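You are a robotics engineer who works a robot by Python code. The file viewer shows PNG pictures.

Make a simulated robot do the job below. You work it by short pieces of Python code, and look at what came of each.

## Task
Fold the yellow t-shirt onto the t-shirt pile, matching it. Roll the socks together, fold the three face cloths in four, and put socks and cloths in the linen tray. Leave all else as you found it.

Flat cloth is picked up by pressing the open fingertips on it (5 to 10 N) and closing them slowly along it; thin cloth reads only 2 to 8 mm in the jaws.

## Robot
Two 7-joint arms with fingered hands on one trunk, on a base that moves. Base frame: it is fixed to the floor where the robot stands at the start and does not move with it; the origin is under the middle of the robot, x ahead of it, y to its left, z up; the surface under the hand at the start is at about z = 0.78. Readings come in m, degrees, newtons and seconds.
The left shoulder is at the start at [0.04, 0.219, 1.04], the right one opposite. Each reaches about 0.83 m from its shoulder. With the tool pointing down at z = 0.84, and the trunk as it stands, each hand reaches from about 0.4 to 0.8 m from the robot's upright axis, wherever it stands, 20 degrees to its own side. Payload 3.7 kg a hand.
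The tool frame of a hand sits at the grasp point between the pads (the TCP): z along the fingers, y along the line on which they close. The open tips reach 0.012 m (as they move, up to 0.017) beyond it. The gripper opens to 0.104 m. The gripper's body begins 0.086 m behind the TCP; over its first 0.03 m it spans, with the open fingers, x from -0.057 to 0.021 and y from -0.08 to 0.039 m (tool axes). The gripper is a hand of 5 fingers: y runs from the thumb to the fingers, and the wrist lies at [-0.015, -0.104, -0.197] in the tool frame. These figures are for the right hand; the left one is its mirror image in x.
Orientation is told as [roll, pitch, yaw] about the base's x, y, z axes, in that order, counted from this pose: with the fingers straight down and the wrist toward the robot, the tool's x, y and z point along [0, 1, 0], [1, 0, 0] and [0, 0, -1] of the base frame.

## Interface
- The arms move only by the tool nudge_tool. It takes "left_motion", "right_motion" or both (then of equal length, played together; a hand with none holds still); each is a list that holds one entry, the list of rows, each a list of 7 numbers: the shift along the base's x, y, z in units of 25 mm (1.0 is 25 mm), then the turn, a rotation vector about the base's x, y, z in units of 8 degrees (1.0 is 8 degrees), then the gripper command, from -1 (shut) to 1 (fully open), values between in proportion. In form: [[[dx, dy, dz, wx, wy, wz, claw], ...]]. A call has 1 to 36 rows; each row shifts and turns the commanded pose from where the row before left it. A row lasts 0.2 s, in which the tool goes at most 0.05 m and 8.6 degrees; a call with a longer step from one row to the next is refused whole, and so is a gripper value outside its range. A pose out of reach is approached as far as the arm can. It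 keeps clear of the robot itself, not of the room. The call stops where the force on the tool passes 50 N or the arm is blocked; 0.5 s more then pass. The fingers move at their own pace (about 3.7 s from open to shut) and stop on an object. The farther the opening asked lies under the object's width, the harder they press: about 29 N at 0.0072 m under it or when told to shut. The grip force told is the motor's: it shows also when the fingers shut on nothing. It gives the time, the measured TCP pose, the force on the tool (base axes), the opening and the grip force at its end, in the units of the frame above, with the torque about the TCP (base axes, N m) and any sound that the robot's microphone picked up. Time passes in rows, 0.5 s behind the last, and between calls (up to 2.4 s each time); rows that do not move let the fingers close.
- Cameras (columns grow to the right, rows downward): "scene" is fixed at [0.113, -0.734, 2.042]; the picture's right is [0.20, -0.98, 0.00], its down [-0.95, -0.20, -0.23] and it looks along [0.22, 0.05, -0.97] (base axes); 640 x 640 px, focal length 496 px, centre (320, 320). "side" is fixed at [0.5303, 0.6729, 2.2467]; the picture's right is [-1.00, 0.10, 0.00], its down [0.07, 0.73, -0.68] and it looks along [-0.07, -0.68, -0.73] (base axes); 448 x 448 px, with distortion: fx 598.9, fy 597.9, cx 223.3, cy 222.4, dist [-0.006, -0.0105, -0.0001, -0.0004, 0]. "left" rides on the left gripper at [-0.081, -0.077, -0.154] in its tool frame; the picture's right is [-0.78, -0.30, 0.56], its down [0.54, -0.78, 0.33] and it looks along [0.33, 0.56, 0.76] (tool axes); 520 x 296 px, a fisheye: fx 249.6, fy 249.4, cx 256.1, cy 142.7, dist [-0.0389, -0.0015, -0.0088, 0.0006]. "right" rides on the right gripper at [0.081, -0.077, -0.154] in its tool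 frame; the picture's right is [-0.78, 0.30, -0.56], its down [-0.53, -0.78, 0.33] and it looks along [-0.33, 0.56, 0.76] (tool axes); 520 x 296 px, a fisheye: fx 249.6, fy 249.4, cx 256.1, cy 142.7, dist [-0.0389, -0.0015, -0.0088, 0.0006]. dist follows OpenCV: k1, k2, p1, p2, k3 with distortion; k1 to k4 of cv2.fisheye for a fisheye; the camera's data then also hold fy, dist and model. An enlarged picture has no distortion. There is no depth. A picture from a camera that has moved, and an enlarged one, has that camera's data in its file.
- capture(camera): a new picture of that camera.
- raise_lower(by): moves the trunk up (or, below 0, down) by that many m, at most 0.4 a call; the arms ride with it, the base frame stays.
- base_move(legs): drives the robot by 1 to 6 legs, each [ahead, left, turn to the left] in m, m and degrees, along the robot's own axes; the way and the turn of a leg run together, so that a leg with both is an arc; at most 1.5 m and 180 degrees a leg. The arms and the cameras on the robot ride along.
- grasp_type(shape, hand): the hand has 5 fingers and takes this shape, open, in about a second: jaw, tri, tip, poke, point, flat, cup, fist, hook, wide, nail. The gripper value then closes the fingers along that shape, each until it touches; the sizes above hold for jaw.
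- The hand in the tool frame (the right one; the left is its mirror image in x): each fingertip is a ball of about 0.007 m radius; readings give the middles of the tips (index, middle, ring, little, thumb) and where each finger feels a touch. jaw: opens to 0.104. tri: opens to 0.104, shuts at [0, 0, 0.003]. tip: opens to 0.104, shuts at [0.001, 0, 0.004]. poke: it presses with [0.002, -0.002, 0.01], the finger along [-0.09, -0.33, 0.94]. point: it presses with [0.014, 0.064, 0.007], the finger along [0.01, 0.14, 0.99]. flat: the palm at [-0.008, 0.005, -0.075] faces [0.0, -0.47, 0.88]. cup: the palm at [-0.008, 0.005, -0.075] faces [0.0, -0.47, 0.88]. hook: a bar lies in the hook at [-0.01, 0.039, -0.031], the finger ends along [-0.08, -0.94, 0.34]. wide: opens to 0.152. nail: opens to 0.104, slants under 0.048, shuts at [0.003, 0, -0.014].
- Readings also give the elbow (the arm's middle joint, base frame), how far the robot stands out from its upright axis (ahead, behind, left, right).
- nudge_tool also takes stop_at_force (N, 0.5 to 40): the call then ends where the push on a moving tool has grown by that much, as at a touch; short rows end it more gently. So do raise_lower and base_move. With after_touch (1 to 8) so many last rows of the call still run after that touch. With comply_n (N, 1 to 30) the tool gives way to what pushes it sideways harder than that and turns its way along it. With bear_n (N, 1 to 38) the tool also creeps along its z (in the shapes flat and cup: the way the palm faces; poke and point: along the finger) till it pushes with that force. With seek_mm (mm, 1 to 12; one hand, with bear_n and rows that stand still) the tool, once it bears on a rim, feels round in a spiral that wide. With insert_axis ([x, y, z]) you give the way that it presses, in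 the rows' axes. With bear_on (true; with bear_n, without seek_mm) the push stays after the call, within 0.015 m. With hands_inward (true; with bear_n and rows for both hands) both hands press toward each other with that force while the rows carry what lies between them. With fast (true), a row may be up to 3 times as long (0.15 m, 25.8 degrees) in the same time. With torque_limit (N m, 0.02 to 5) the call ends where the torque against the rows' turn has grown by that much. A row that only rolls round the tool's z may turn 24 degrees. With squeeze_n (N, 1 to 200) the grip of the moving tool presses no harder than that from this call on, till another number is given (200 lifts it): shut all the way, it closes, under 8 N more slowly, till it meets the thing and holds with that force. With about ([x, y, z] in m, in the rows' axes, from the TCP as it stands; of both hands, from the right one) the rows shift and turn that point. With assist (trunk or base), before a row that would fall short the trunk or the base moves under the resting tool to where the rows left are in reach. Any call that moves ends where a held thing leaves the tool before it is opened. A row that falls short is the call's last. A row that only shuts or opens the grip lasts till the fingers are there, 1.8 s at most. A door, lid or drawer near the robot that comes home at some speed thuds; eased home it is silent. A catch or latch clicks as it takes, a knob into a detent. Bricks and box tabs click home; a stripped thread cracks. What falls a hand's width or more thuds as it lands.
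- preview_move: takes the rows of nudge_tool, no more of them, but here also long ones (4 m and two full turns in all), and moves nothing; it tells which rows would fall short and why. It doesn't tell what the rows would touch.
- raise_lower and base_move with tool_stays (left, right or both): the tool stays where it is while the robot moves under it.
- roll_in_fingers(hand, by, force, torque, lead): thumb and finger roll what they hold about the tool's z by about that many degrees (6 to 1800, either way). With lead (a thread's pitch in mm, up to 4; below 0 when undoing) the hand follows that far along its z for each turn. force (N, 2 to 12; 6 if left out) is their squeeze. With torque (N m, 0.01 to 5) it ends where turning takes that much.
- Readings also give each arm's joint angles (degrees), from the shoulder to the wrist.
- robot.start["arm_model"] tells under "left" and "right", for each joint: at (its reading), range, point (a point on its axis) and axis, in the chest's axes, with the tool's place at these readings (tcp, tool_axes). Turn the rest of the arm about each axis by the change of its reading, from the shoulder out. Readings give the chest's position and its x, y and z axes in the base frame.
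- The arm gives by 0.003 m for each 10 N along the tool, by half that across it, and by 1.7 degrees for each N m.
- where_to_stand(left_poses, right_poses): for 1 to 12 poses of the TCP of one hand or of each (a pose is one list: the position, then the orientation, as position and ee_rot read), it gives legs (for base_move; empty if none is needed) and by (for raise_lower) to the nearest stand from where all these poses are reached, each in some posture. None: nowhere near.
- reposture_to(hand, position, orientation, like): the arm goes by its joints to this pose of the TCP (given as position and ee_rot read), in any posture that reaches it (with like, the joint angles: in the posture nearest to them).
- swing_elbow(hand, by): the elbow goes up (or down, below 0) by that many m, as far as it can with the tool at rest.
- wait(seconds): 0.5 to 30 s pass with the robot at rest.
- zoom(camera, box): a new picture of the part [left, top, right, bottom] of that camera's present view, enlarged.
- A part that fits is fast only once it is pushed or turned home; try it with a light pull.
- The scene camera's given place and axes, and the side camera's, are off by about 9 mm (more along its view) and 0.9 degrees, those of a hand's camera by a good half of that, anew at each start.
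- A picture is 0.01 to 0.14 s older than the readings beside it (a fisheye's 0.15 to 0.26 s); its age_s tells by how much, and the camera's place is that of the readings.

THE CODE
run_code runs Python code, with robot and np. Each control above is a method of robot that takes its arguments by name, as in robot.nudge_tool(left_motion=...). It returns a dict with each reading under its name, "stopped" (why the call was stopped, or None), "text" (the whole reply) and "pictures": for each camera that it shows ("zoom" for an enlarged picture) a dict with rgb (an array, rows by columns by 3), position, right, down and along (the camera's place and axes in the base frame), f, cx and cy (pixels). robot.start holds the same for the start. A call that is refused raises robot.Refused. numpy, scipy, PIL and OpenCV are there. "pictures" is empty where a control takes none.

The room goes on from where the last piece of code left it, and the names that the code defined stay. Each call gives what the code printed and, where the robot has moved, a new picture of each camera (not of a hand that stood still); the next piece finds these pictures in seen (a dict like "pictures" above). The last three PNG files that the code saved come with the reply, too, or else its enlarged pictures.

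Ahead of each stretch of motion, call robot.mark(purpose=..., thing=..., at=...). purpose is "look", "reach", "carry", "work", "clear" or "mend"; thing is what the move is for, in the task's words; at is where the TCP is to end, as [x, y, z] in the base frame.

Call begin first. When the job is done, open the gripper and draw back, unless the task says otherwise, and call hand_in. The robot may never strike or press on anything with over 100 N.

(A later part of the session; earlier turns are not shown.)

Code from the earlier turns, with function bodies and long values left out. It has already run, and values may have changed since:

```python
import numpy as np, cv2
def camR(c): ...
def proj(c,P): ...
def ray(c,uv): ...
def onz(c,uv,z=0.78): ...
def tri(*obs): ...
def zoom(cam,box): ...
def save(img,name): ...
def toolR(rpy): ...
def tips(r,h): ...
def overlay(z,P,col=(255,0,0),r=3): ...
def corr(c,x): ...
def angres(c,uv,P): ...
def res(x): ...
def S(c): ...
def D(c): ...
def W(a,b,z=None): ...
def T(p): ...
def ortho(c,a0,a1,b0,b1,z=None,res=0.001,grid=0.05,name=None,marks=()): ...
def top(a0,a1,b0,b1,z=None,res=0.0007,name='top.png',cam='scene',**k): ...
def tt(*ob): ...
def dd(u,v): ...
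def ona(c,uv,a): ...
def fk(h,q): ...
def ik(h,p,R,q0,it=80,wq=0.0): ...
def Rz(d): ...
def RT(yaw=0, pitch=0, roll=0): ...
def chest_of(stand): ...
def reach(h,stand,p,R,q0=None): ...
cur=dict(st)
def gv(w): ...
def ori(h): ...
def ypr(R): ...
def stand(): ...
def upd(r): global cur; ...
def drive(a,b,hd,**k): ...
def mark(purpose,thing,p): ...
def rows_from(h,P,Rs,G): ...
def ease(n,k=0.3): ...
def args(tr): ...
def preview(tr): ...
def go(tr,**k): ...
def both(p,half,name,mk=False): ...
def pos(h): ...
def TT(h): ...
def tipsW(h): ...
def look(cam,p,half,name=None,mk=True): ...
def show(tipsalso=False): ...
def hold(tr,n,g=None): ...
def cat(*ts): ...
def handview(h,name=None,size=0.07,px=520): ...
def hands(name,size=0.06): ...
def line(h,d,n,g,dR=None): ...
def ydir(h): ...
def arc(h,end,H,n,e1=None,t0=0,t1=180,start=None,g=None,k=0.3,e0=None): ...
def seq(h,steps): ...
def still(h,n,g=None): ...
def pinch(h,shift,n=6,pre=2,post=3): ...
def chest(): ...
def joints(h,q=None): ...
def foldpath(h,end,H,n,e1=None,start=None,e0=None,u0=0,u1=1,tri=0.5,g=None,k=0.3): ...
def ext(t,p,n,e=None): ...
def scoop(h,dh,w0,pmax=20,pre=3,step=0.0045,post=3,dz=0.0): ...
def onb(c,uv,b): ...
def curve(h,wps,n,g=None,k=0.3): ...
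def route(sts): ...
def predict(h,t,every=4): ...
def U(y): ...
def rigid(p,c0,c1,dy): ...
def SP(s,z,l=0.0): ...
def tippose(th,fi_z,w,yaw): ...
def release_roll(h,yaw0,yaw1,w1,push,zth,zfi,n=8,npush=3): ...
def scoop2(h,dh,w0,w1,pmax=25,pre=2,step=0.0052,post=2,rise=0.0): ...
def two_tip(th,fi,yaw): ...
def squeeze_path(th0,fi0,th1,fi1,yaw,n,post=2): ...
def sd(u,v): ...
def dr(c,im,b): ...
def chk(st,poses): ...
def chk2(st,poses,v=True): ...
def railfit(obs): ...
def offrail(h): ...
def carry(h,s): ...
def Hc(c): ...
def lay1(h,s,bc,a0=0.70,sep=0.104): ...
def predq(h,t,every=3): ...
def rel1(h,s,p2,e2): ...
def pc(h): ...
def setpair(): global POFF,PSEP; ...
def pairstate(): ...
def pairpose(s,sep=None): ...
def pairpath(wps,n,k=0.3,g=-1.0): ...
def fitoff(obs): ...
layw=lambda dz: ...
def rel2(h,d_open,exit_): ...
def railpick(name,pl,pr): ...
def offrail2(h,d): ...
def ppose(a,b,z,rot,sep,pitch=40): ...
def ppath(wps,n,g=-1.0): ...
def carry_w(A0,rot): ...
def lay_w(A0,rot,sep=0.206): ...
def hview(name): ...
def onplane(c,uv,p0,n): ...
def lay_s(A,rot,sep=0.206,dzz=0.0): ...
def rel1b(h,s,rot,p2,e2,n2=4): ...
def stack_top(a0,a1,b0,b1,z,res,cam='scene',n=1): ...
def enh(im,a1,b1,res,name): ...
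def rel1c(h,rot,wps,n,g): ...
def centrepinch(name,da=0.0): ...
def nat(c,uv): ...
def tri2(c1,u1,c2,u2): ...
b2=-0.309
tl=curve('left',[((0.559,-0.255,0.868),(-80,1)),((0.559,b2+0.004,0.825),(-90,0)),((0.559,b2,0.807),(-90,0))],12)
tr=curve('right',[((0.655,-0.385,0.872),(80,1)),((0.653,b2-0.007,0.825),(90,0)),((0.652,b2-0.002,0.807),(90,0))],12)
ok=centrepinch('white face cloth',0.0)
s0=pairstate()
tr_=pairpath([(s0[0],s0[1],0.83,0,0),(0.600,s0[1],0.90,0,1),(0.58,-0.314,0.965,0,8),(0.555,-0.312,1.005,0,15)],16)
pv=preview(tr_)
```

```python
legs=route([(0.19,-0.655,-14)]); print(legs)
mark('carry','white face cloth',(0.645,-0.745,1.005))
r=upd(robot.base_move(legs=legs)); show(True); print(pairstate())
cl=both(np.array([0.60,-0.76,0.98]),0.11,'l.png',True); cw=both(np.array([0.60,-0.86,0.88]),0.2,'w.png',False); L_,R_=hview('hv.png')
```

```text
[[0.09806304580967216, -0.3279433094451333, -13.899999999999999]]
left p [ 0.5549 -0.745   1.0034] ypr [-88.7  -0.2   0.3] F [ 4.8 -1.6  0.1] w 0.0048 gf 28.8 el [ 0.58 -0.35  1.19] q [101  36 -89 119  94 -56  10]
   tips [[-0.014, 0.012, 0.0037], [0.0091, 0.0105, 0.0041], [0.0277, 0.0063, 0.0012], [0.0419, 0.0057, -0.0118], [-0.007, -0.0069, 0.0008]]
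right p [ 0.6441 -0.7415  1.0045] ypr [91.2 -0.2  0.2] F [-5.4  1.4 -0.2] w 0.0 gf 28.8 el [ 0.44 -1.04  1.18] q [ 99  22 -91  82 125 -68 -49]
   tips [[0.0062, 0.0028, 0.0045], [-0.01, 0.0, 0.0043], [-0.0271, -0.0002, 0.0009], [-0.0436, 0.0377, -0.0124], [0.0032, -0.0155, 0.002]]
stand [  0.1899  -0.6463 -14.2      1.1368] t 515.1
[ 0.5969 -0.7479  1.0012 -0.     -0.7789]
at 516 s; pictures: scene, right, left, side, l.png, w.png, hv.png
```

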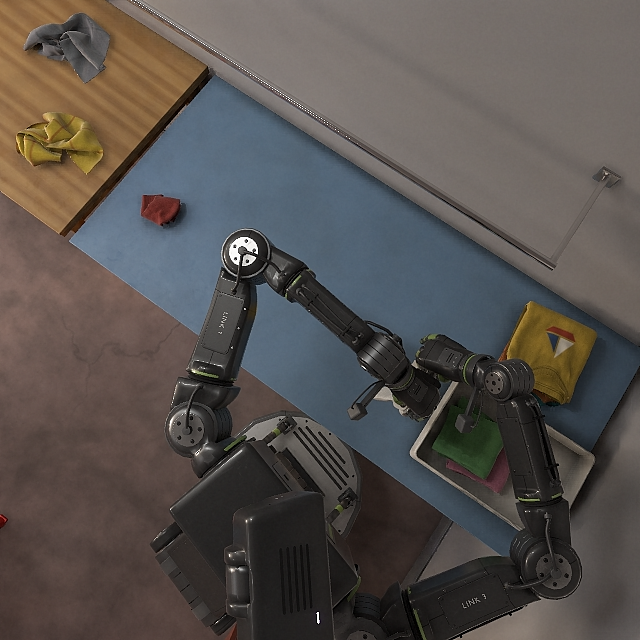

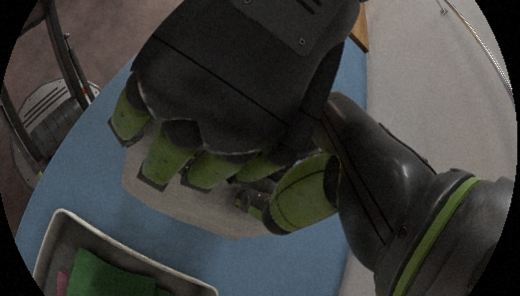

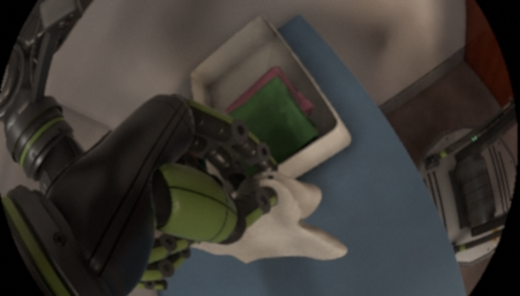

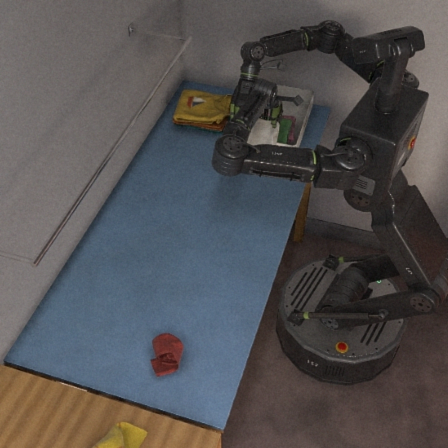

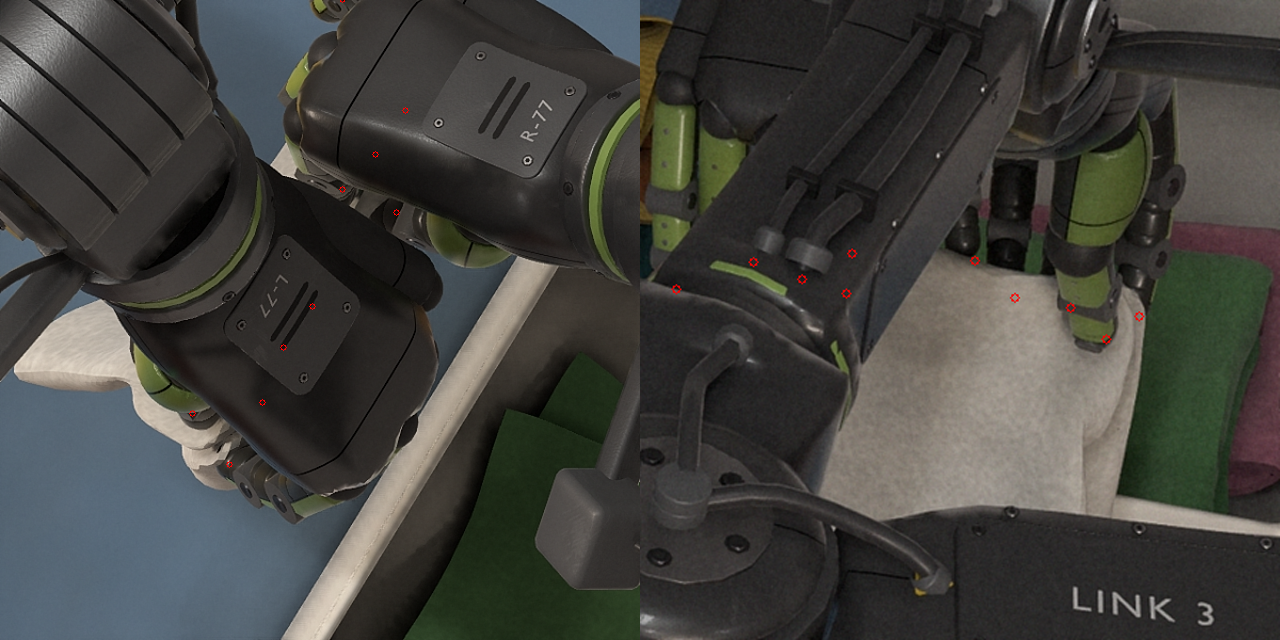

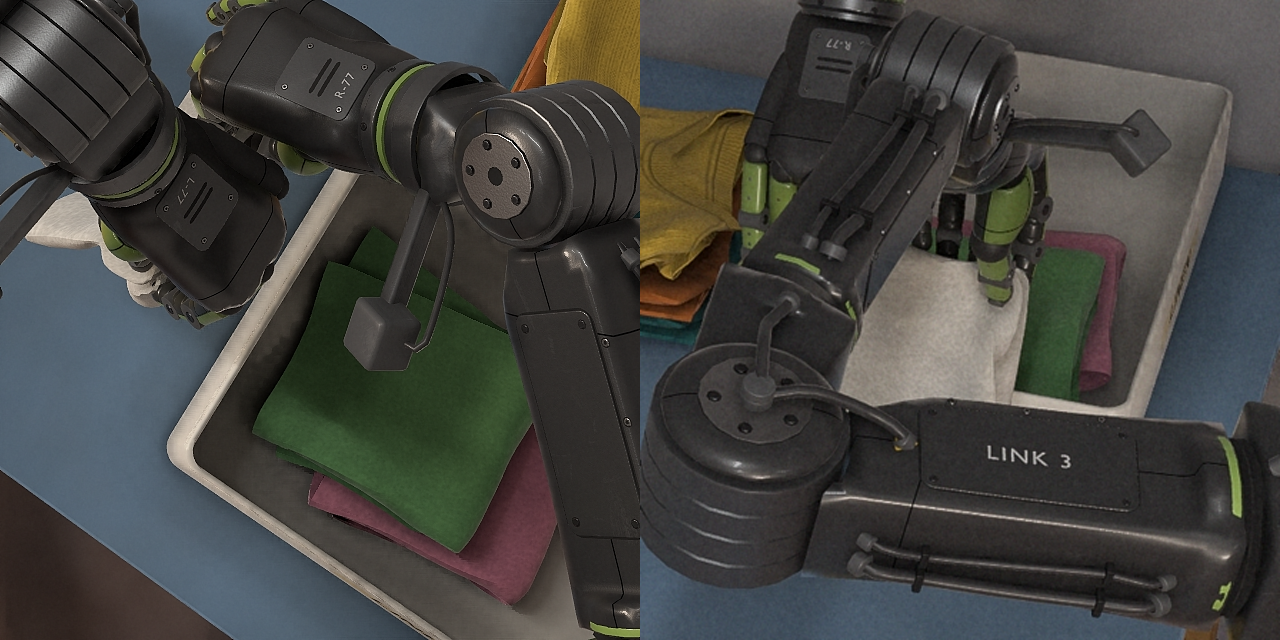

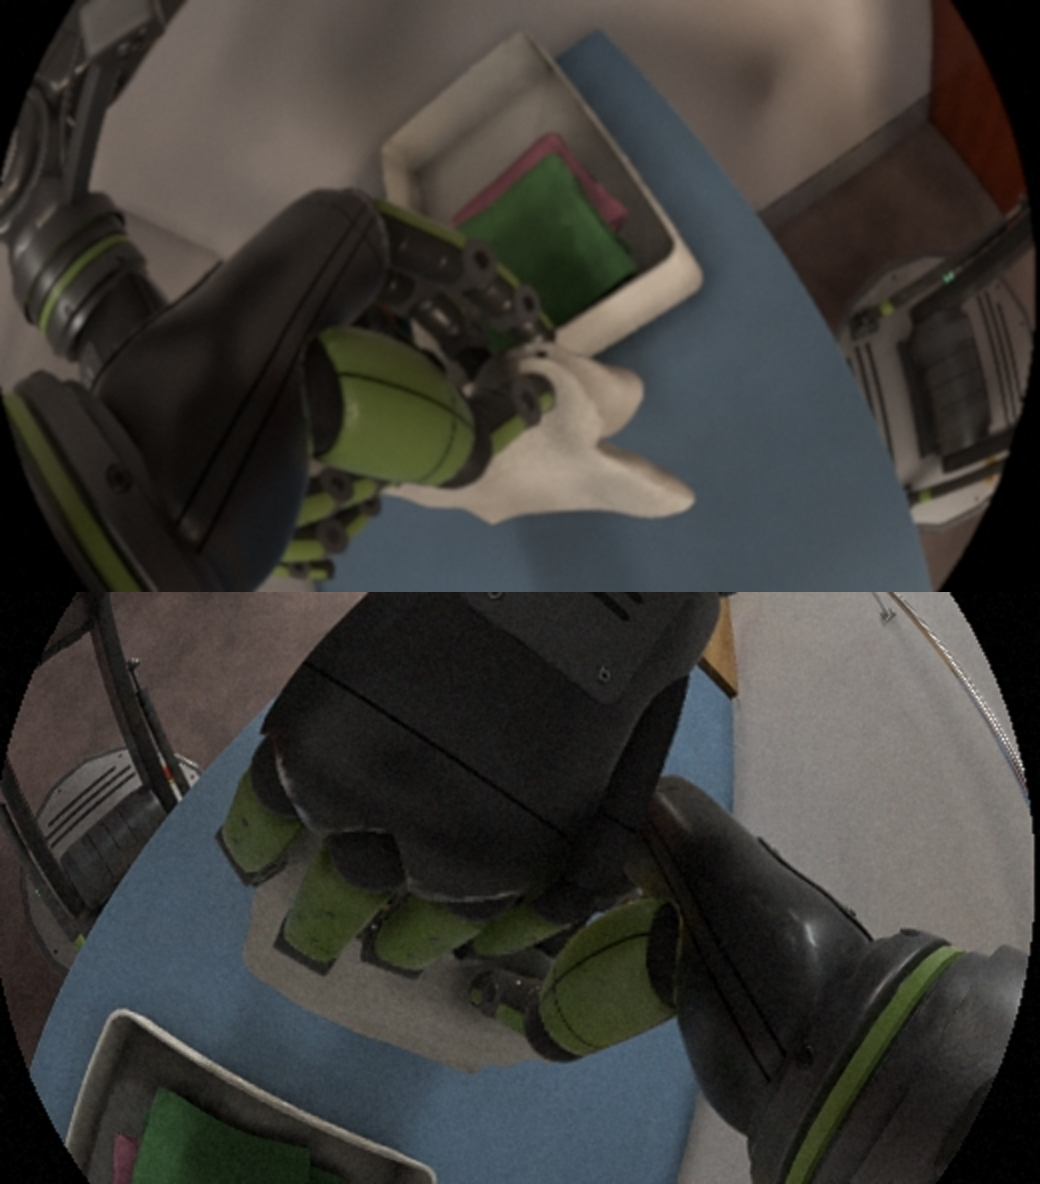

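```python
print('near-right',T(tri((cw[0],nat(cw[0],(458,550))),(cw[1],nat(cw[1],(1100-640,256))))[0]))
print('near-left',T(tri((cw[0],nat(cw[0],(253,431))),(R_,(160/2,(1090-592)/2)))[0]))
print('far-left top',T(tri((cw[0],nat(cw[0],(329,263))),(R_,(308/2,(1148-592)/2)))[0]))
print('rim near-left',T(tri((cw[0],nat(cw[0],(176,447))),(R_,(118/2,(1014-592)/2)))[0]))
zl=zoom('left',[200,130,380,280]); save(zl['rgb'],'zl.png')
both(np.array([0.545,-0.745,0.99]),0.045,'l.png',False)
print(pc('left'),pc('right'))
```

```text
near-right [ 0.5433 -1.0056  0.8387]
near-left [ 0.5348 -0.8717  0.7978]
far-left top [ 0.6266 -0.8406  0.8993]
rim near-left [ 0.4938 -0.8361  0.8363]
[ 0.5502 -0.7473  1.001 ] [ 0.6436 -0.7485  1.0013]
at 518 s; pictures: zl.png, l.png
```

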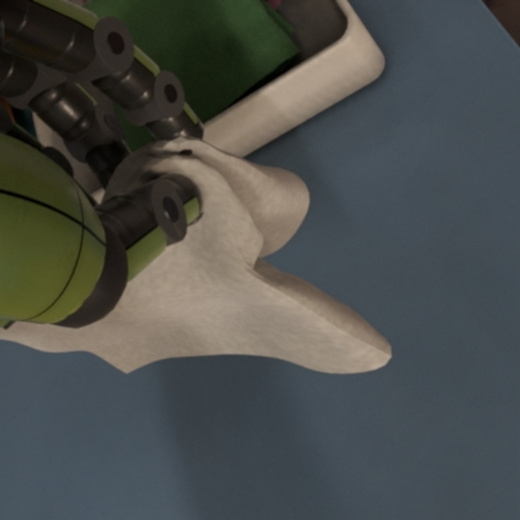

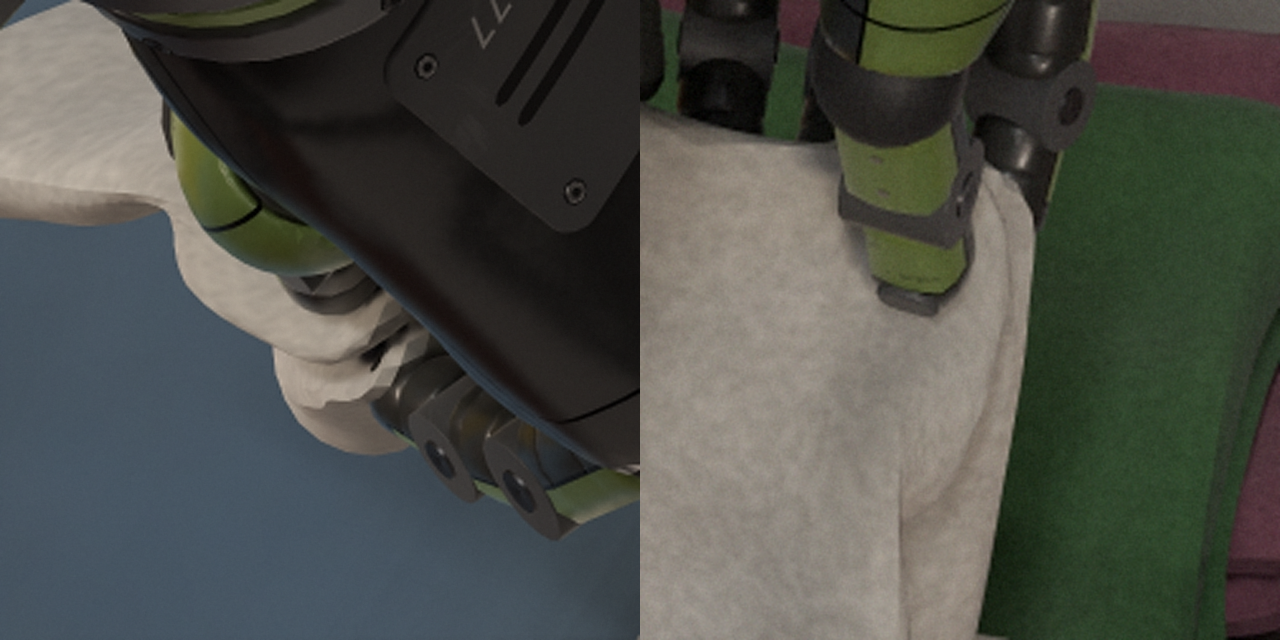

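```python
setpair(); PSEP-=0.003
tr_=pairpath([(0.598,-0.768,0.947,0,0),(0.598,-0.83,0.916,0,0),(0.598,-0.885,0.897,0,0),(0.598,-0.925,0.881,0,0),(0.598,-0.955,0.867,0,0),(0.598,-0.978,0.856,0,0)],24)
predq('left',tr_['left'],4); predq('right',tr_['right'],4)
pv=preview(tr_)
```

```text
{'left': array([-0.0047,  0.0022,  0.0023]), 'right': array([ 0.0007, -0.0071,  0.0032])} 0.09339538152110345
l 3 [ 0.557 -0.752  0.973] [ 97.  34. -91. 117.  91. -53.   9.] [ 0.59 -0.35  1.17] 0.000
l 7 [ 0.558 -0.785  0.936] [ 93.  28. -95. 113.  84. -50.  12.] [ 0.6  -0.39  1.15] 0.000
l 11 [ 0.558 -0.843  0.913] [ 91.  17. -96. 103.  81. -48.  14.] [ 0.6  -0.45  1.14] 0.000
l 15 [ 0.558 -0.899  0.893] [ 88.   7. -97.  92.  81. -47.  12.] [ 0.6  -0.5   1.12] 0.000
l 19 [ 0.558 -0.951  0.87 ] [ 85.  -3. -97.  79.  81. -46.   8.] [ 0.58 -0.56  1.11] 0.000
l 23 [ 0.558 -0.976  0.858] [ 83.  -8. -97.  71.  82. -45.   5.] [ 0.57 -0.58  1.1 ] 0.000
r 3 [ 0.644 -0.748  0.974] [ 96.  24. -92.  84. 123. -65. -50.] [ 0.44 -1.05  1.17] 0.000
r 7 [ 0.644 -0.78   0.936] [ 92.  28. -93.  84. 121. -64. -55.] [ 0.43 -1.07  1.15] 0.000
r 11 [ 0.644 -0.838  0.914] [ 89.  34. -93.  83. 122. -67. -63.] [ 0.41 -1.09  1.13] 0.000
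r 15 [ 0.644 -0.894  0.894] [ 86.  38. -93.  78. 123. -70. -72.] [ 0.39 -1.11  1.12] 0.000
r 19 [ 0.644 -0.946  0.871] [ 84.  41. -93.  72. 124. -73. -81.] [ 0.38 -1.12  1.11] 0.000
r 23 [ 0.644 -0.971  0.859] [ 82.  42. -93.  68. 125. -75. -85.] [ 0.37 -1.12  1.1 ] 0.000
every row is in reach
left fingertips at the last pose, as now bent (base frame): [[0.103, -1.121, 0.854], [0.127, -1.129, 0.854], [0.144, -1.131, 0.857], [0.158, -1.138, 0.87], [0.118, -1.107, 0.857]]
right fingertips at the last pose, as now bent (base frame): [[0.197, -1.141, 0.855], [0.212, -1.15, 0.855], [0.228, -1.157, 0.858], [0.257, -1.128, 0.871], [0.194, -1.158, 0.857]]
at 518 s; pictures: scene, side
```

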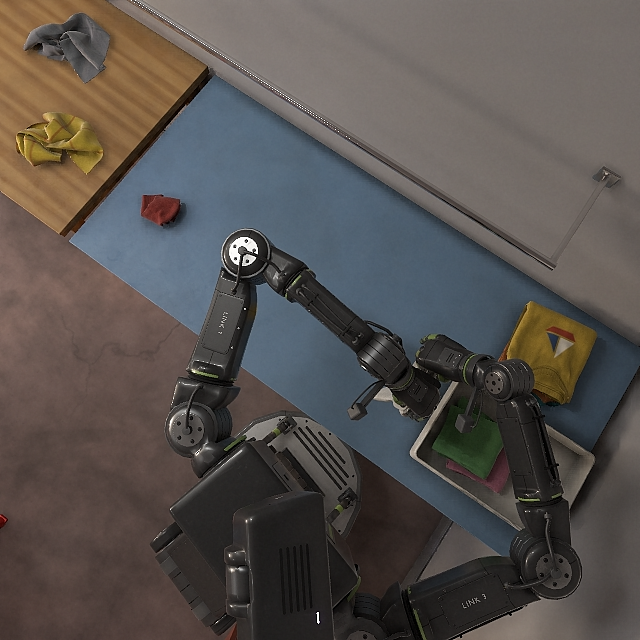

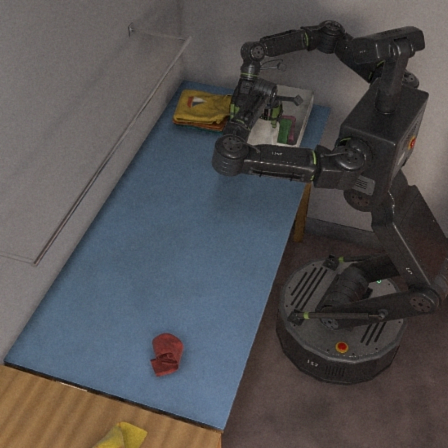

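```python
tr_=pairpath([(0.598,-0.768,0.947,0,0),(0.598,-0.83,0.916,0,0),(0.598,-0.885,0.897,0,0),(0.598,-0.925,0.882,-2,0),(0.598,-0.952,0.869,-4,0),(0.598,-0.972,0.859,-6,0)],24)
predq('right',tr_['right'],24)
pv=preview(tr_)
if 'every row is in reach' in pv['text']:
    mark('carry','white face cloth',tr_['right'][0][-1])
    r=go(tr_); show(True); print(pairstate())
    top(0.46,0.76,-1.22,-0.78,z=0.835,res=0.0005,name='tray.png')
    cw=both(np.array([0.60,-0.93,0.85]),0.15,'w.png',False); L_,R_=hview('hv.png')
```

```text
r 23 [ 0.644 -0.965  0.863] [ 80.  42. -90.  66. 130. -77. -89.] [ 0.37 -1.12  1.1 ] 0.000
every row is in reach
left fingertips at the last pose, as now bent (base frame): [[0.106, -1.115, 0.856], [0.129, -1.124, 0.857], [0.147, -1.126, 0.86], [0.16, -1.134, 0.873], [0.12, -1.102, 0.861]]
right fingertips at the last pose, as now bent (base frame): [[0.2, -1.136, 0.859], [0.215, -1.144, 0.859], [0.23, -1.151, 0.862], [0.259, -1.124, 0.879], [0.197, -1.153, 0.859]]
left p [ 0.5573 -0.9709  0.8612] ypr [-89.9  -6.1   0.2] F [ 1.5 -0.5  0.4] w 0.0044 gf 28.9 el [ 0.56 -0.59  1.1 ] q [ 83 -10 -94  68  82 -54   4]
   tips [[-0.0145, 0.011, 0.0043], [0.0099, 0.009, 0.0038], [0.0267, 0.0052, -0.0002], [0.0421, 0.0045, -0.0119], [-0.0079, -0.0079, 0.0014]]
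right p [ 0.6432 -0.9659  0.8627] ypr [90.   6.  -0.1] F [-2.   1.1 -0.2] w 0.0 gf 28.9 el [ 0.37 -1.12  1.1 ] q [ 80  42 -90  67 129 -76 -88]
   tips [[0.0062, 0.0028, 0.0045], [-0.01, 0.0, 0.0043], [-0.0271, -0.0002, 0.0009], [-0.0436, 0.0377, -0.0124], [0.0021, -0.0144, 0.0015]]
stand [  0.1899  -0.6463 -14.2      1.1376] t 523.2
[ 0.5977 -0.9719  0.8587 -6.05   -0.2388]
at 523 s; pictures: scene, right, left, side, tray.png, w.png, hv.png
```

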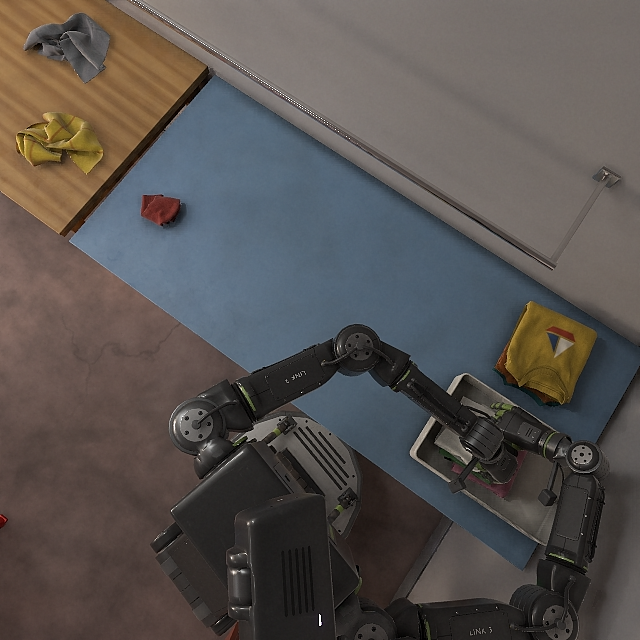

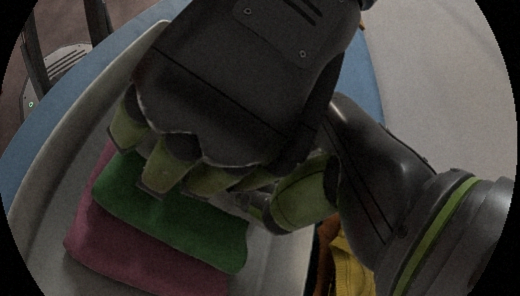

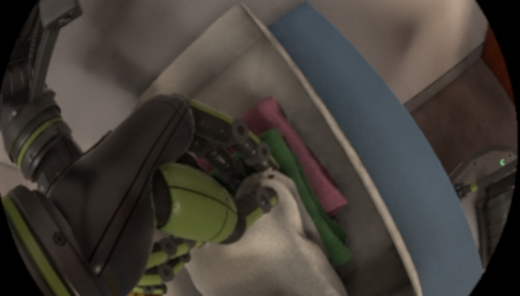

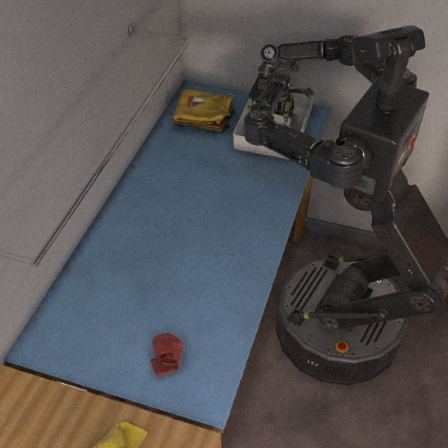

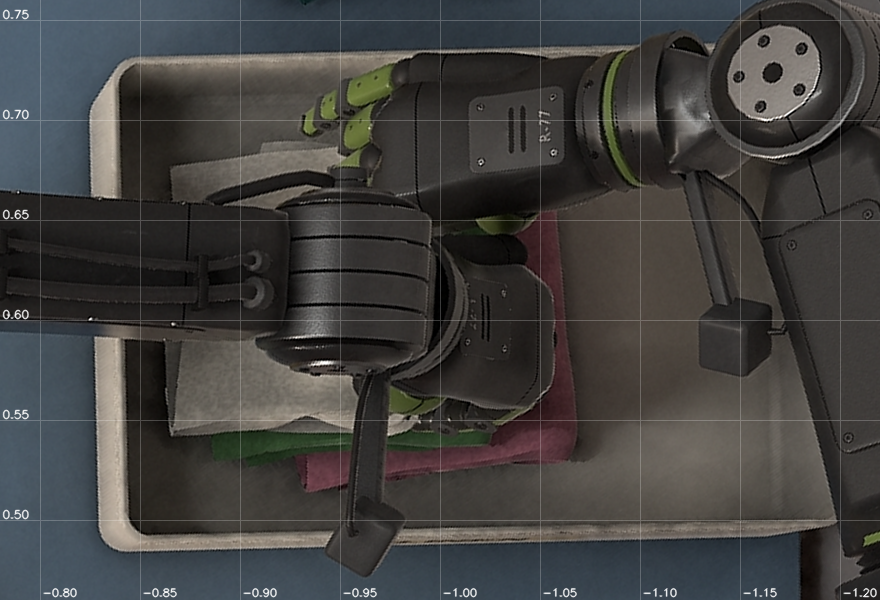

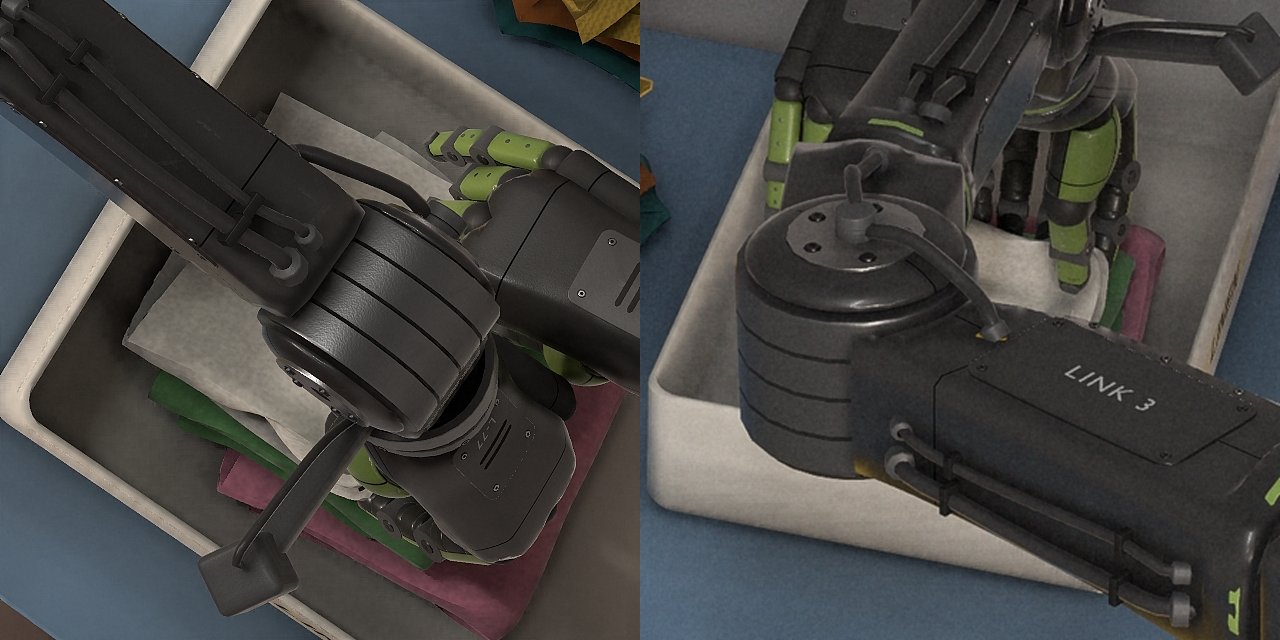

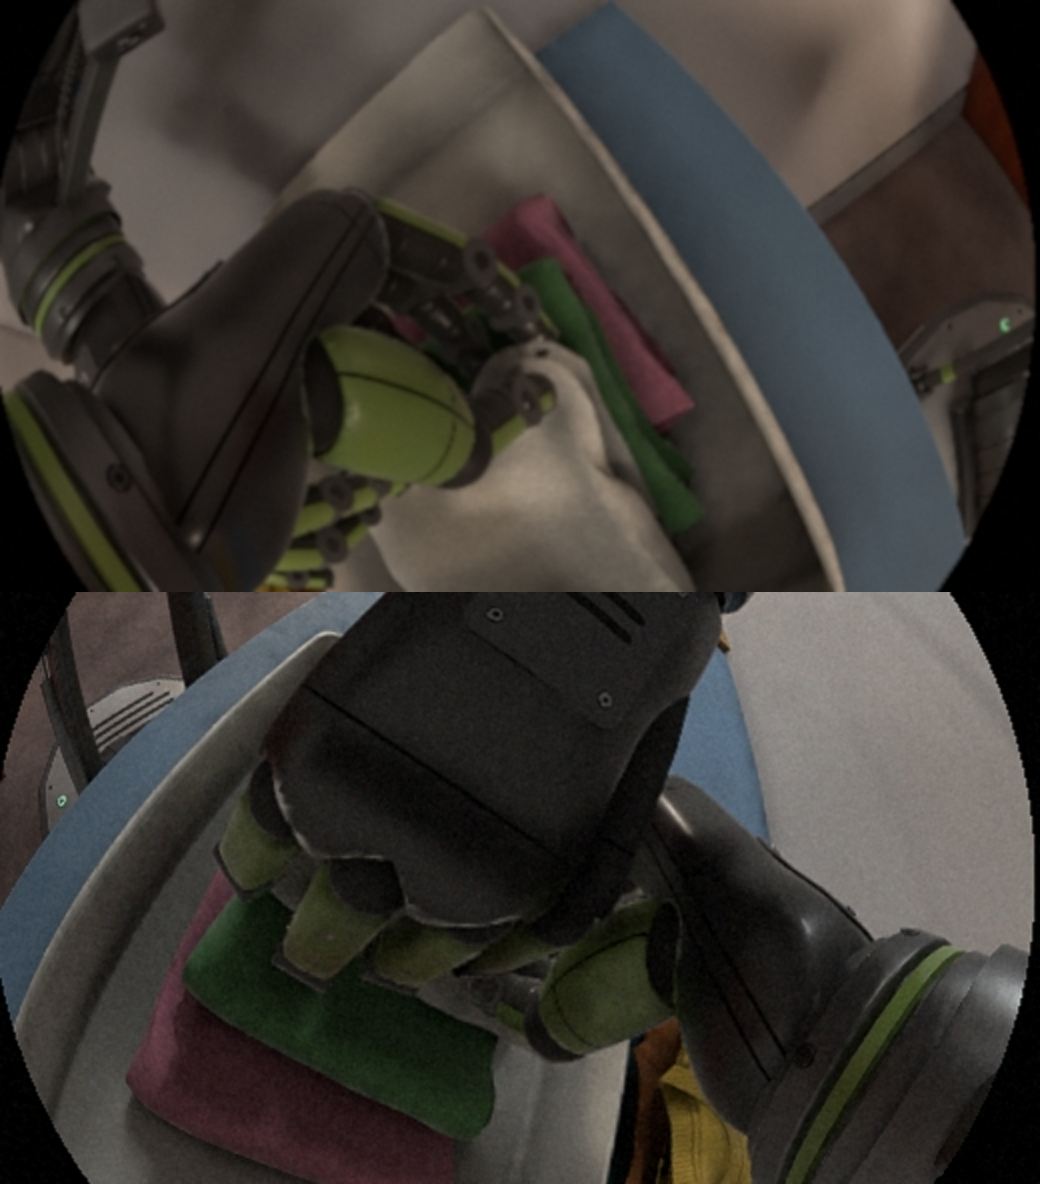

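```python
tr_=pairpath([(0.598,-0.984,0.852,-8,0),(0.598,-0.996,0.847,-10,0)],8)
predq('right',tr_['right'],8); predq('left',tr_['left'],8)
pv=robot.preview_move(**args(tr_)); print(pv['text'][:60])
if 'every row is in reach' in pv['text']:
    mark('carry','white face cloth',tr_['right'][0][-1])
    r=go(tr_); show(True); print(pairstate())
    top(0.46,0.76,-1.22,-0.78,z=0.835,res=0.0005,name='tray.png')
    cw=both(np.array([0.60,-0.95,0.85]),0.13,'w.png',False); L_,R_=hview('hv.png')
```

```text
r 7 [ 0.644 -0.99   0.851] [ 77.  41. -88.  58. 133. -81. -96.] [ 0.37 -1.12  1.08] 0.000
l 7 [ 0.558 -0.994  0.85 ] [ 82. -19. -94.  54.  86. -57.  -3.] [ 0.54 -0.64  1.09] 0.000
every row is in reach
left fingertips at the last pose, as n
left p [ 0.5574 -0.9937  0.8507] ypr [-90.   -9.8  -0.3] F [ 1.8 -0.3  0.7] w 0.0046 gf 28.7 el [ 0.54 -0.63  1.09] q [ 82 -18 -94  55  86 -57  -3]
   tips [[-0.0145, 0.011, 0.0043], [0.0099, 0.009, 0.0038], [0.0267, 0.0052, -0.0002], [0.0421, 0.0045, -0.0119], [-0.0075, -0.0077, 0.0021]]
right p [ 0.6437 -0.989   0.8514] ypr [89.9  9.9  0.3] F [-2.4  1.7  1.1] w 0.0 gf 28.6 el [ 0.37 -1.12  1.08] q [ 77  41 -88  58 132 -81 -95]
   tips [[0.0062, 0.0028, 0.0045], [-0.01, 0.0, 0.0043], [-0.0271, -0.0002, 0.0009], [-0.0436, 0.0377, -0.0124], [0.0028, -0.0151, 0.0015]]
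stand [  0.1899  -0.6463 -14.2      1.1376] t 525.1
[ 0.5978 -0.9947  0.8474 -9.85   -0.5996]
at 525 s; pictures: scene, right, left, side, tray.png, w.png, hv.png
```

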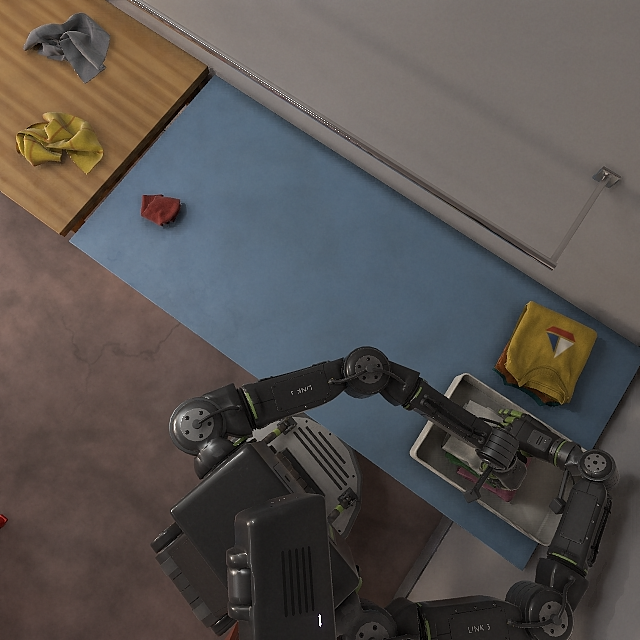

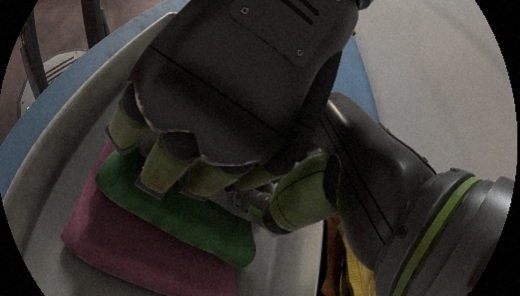

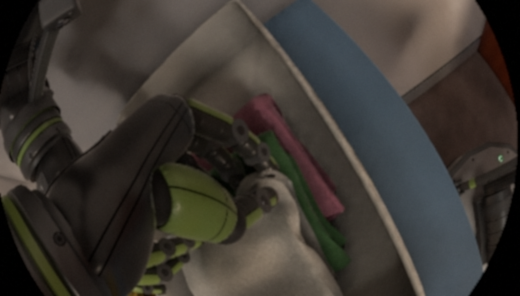

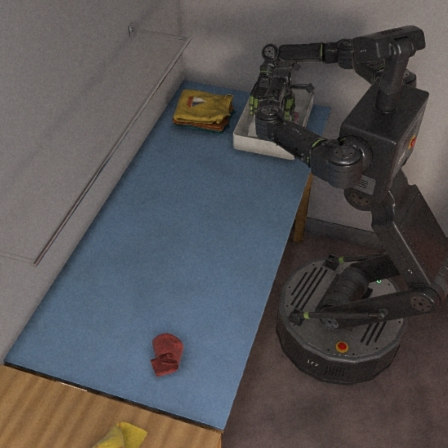

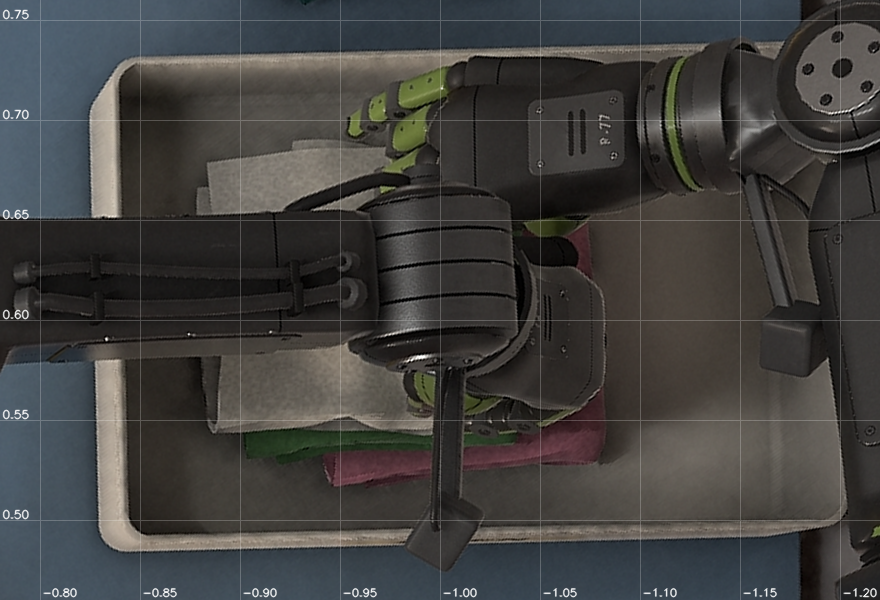

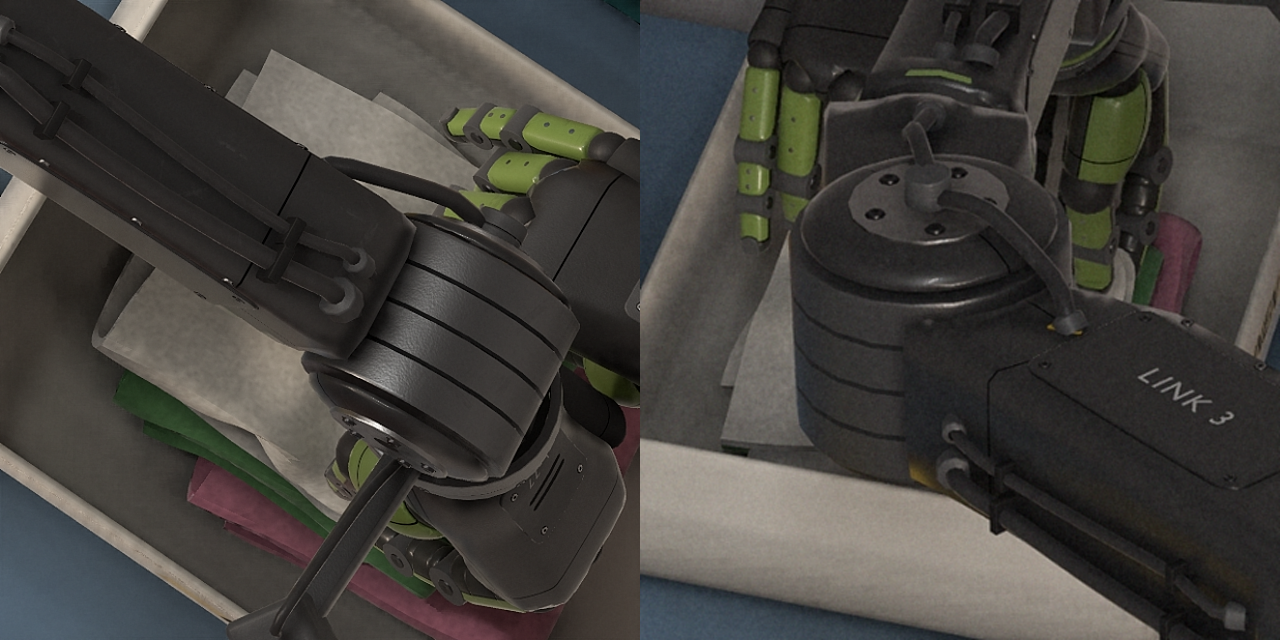

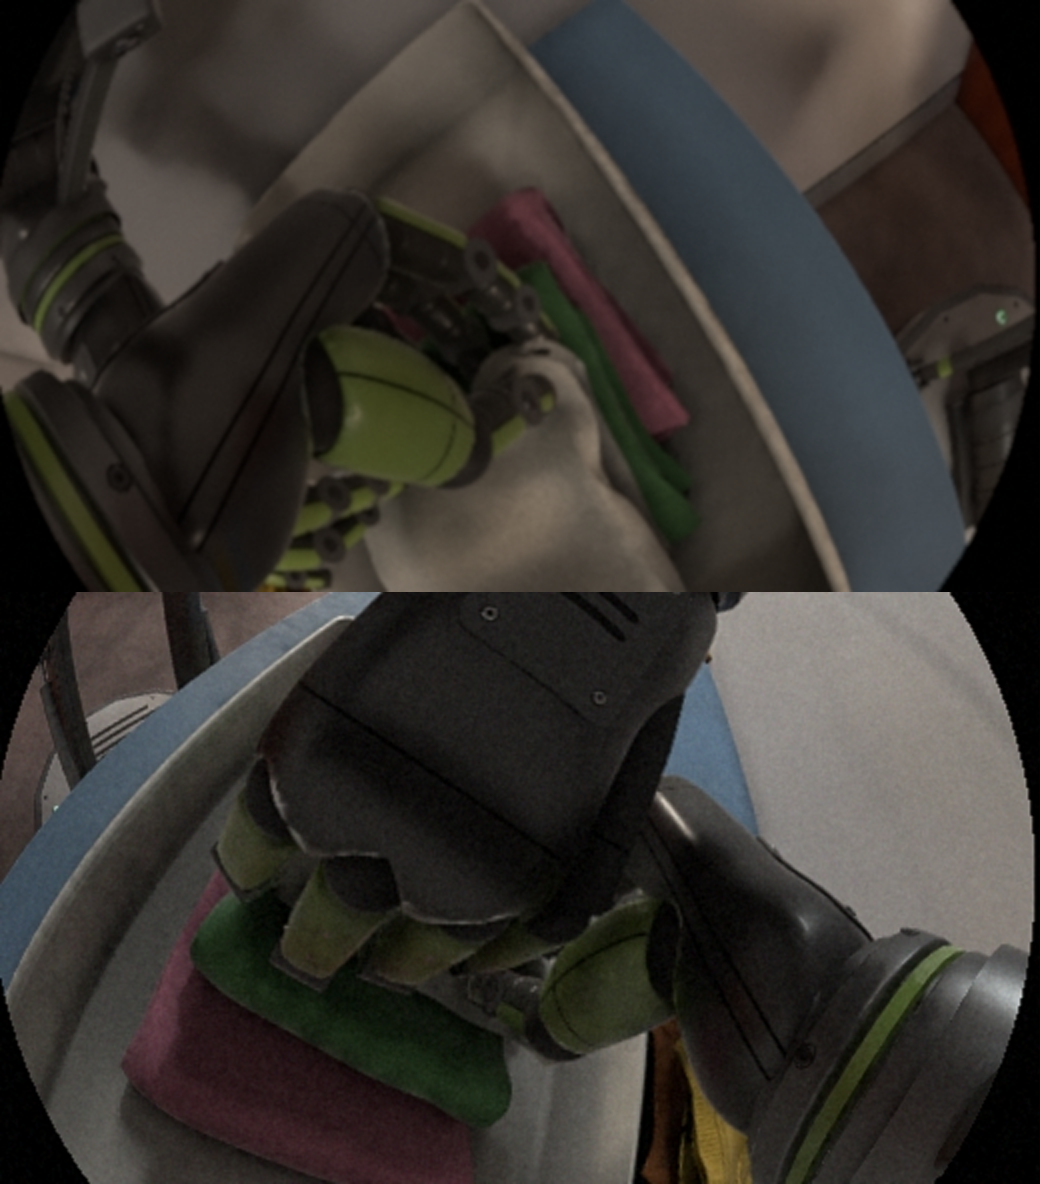

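```python
J=joints('right',cur['right_joint angles']); print(np.round(J,3))
tr_=pairpath([(0.598,-0.997,0.865,-10,0),(0.598,-1.005,0.876,-10,0),(0.598,-1.02,0.876,-10,0)],10)
c,Rc=chest(); q=cur['right_joint angles']
for p,R in zip(*tr_['right'][:2]): q,e=ik('right',Rc.T@(p-c),Rc.T@R,q)
print(np.round(q),e); print(np.round(joints('right',q),3))
cw=both(np.array([0.62,-1.15,1.03]),0.17,'w.png',False)
sc=cw[0]
top(0.3,1.1,-1.35,-1.0,z=0.783,res=0.001,name='wall.png')
```

```text
[[ 0.196 -0.806  1.138]
 [ 0.179 -0.872  1.138]
 [ 0.232 -0.95   1.122]
 [ 0.37  -1.12   1.083]
 [ 0.463 -1.135  1.064]
 [ 0.659 -1.124  1.029]
 [ 0.659 -1.084  0.992]]
[ 80.  42. -87.  55. 133. -86. -96.] 4.3155701971406434e-05
[[ 0.196 -0.806  1.138]
 [ 0.179 -0.872  1.138]
 [ 0.231 -0.951  1.126]
 [ 0.369 -1.124  1.095]
 [ 0.461 -1.146  1.082]
 [ 0.659 -1.151  1.056]
 [ 0.659 -1.11   1.019]]
at 525 s; pictures: w.png, wall.png
```

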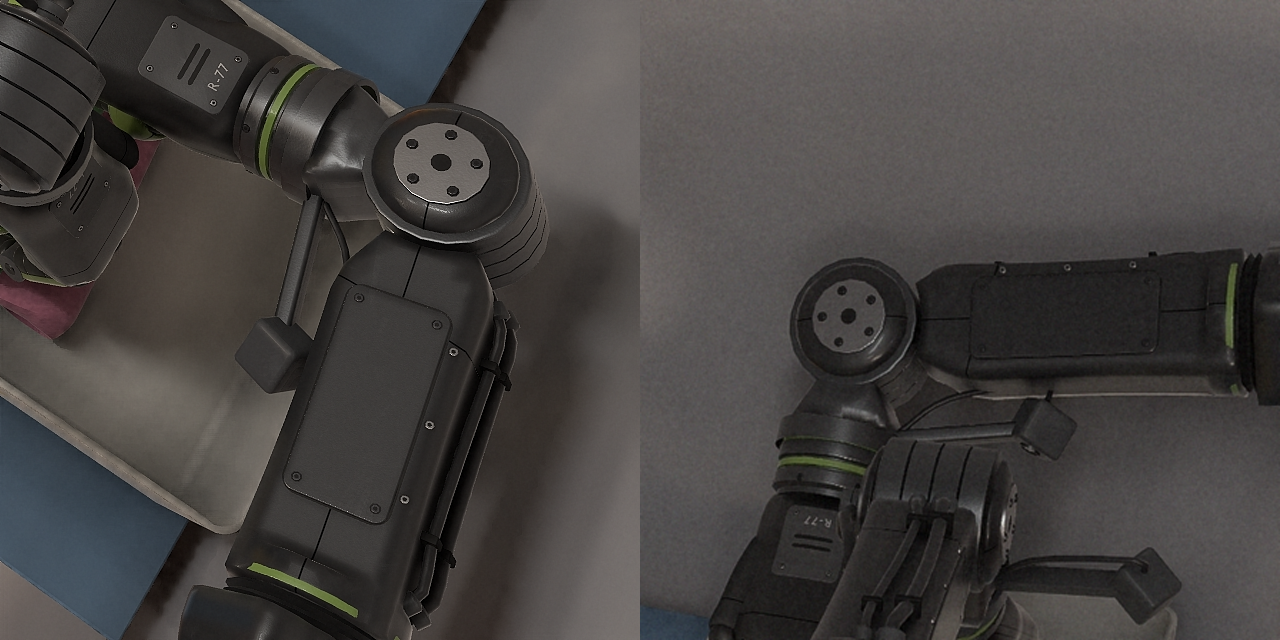

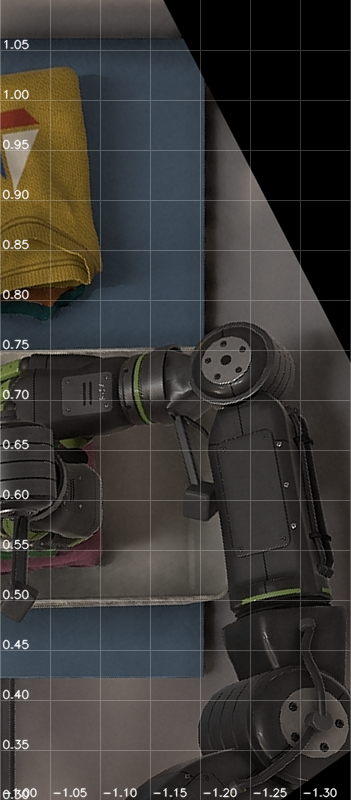

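```python
tr_=pairpath([(0.598,-0.997,0.866,-10,0),(0.598,-1.004,0.877,-10,0),(0.598,-1.017,0.878,-10,0)],10)
pv=robot.preview_move(**args(tr_)); print(pv['text'][:60])
if 'every row is in reach' in pv['text']:
    mark('work','white face cloth',tr_['right'][0][-1])
    r=go(tr_); show(True); print(pairstate())
    top(0.46,0.76,-1.22,-0.78,z=0.825,res=0.0005,name='tray.png')
    cw=both(np.array([0.60,-0.97,0.85]),0.13,'w.png',False); L_,R_=hview('hv.png')
```

```text
every row is in reach
left fingertips at the last pose, as n
left p [ 0.5582 -1.0147  0.8795] ypr [-89.8 -10.1   0.1] F [ 1.8 -0.6  0.1] w 0.0042 gf 28.8 el [ 0.52 -0.65  1.11] q [ 84 -23 -91  48  87 -61  -6]
   tips [[-0.0145, 0.011, 0.0043], [0.0103, 0.0083, 0.0031], [0.0267, 0.0052, -0.0002], [0.0421, 0.0045, -0.0119], [-0.0075, -0.0077, 0.0021]]
right p [ 0.6445 -1.0107  0.8825] ypr [90.   9.9 -0.3] F [-2.4  1.3 -0.5] w 0.0 gf 28.7 el [ 0.36 -1.13  1.1 ] q [ 80  42 -86  57 132 -85 -95]
   tips [[0.0062, 0.0028, 0.0045], [-0.01, 0.0, 0.0043], [-0.0271, -0.0002, 0.0009], [-0.0436, 0.0377, -0.0124], [0.0028, -0.0151, 0.0015]]
stand [  0.1899  -0.6463 -14.2      1.1376] t 527.4
[  0.5987  -1.016    0.8774 -10.      -1.1169]
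at 527 s; pictures: scene, right, left, side, tray.png, w.png, hv.png
```

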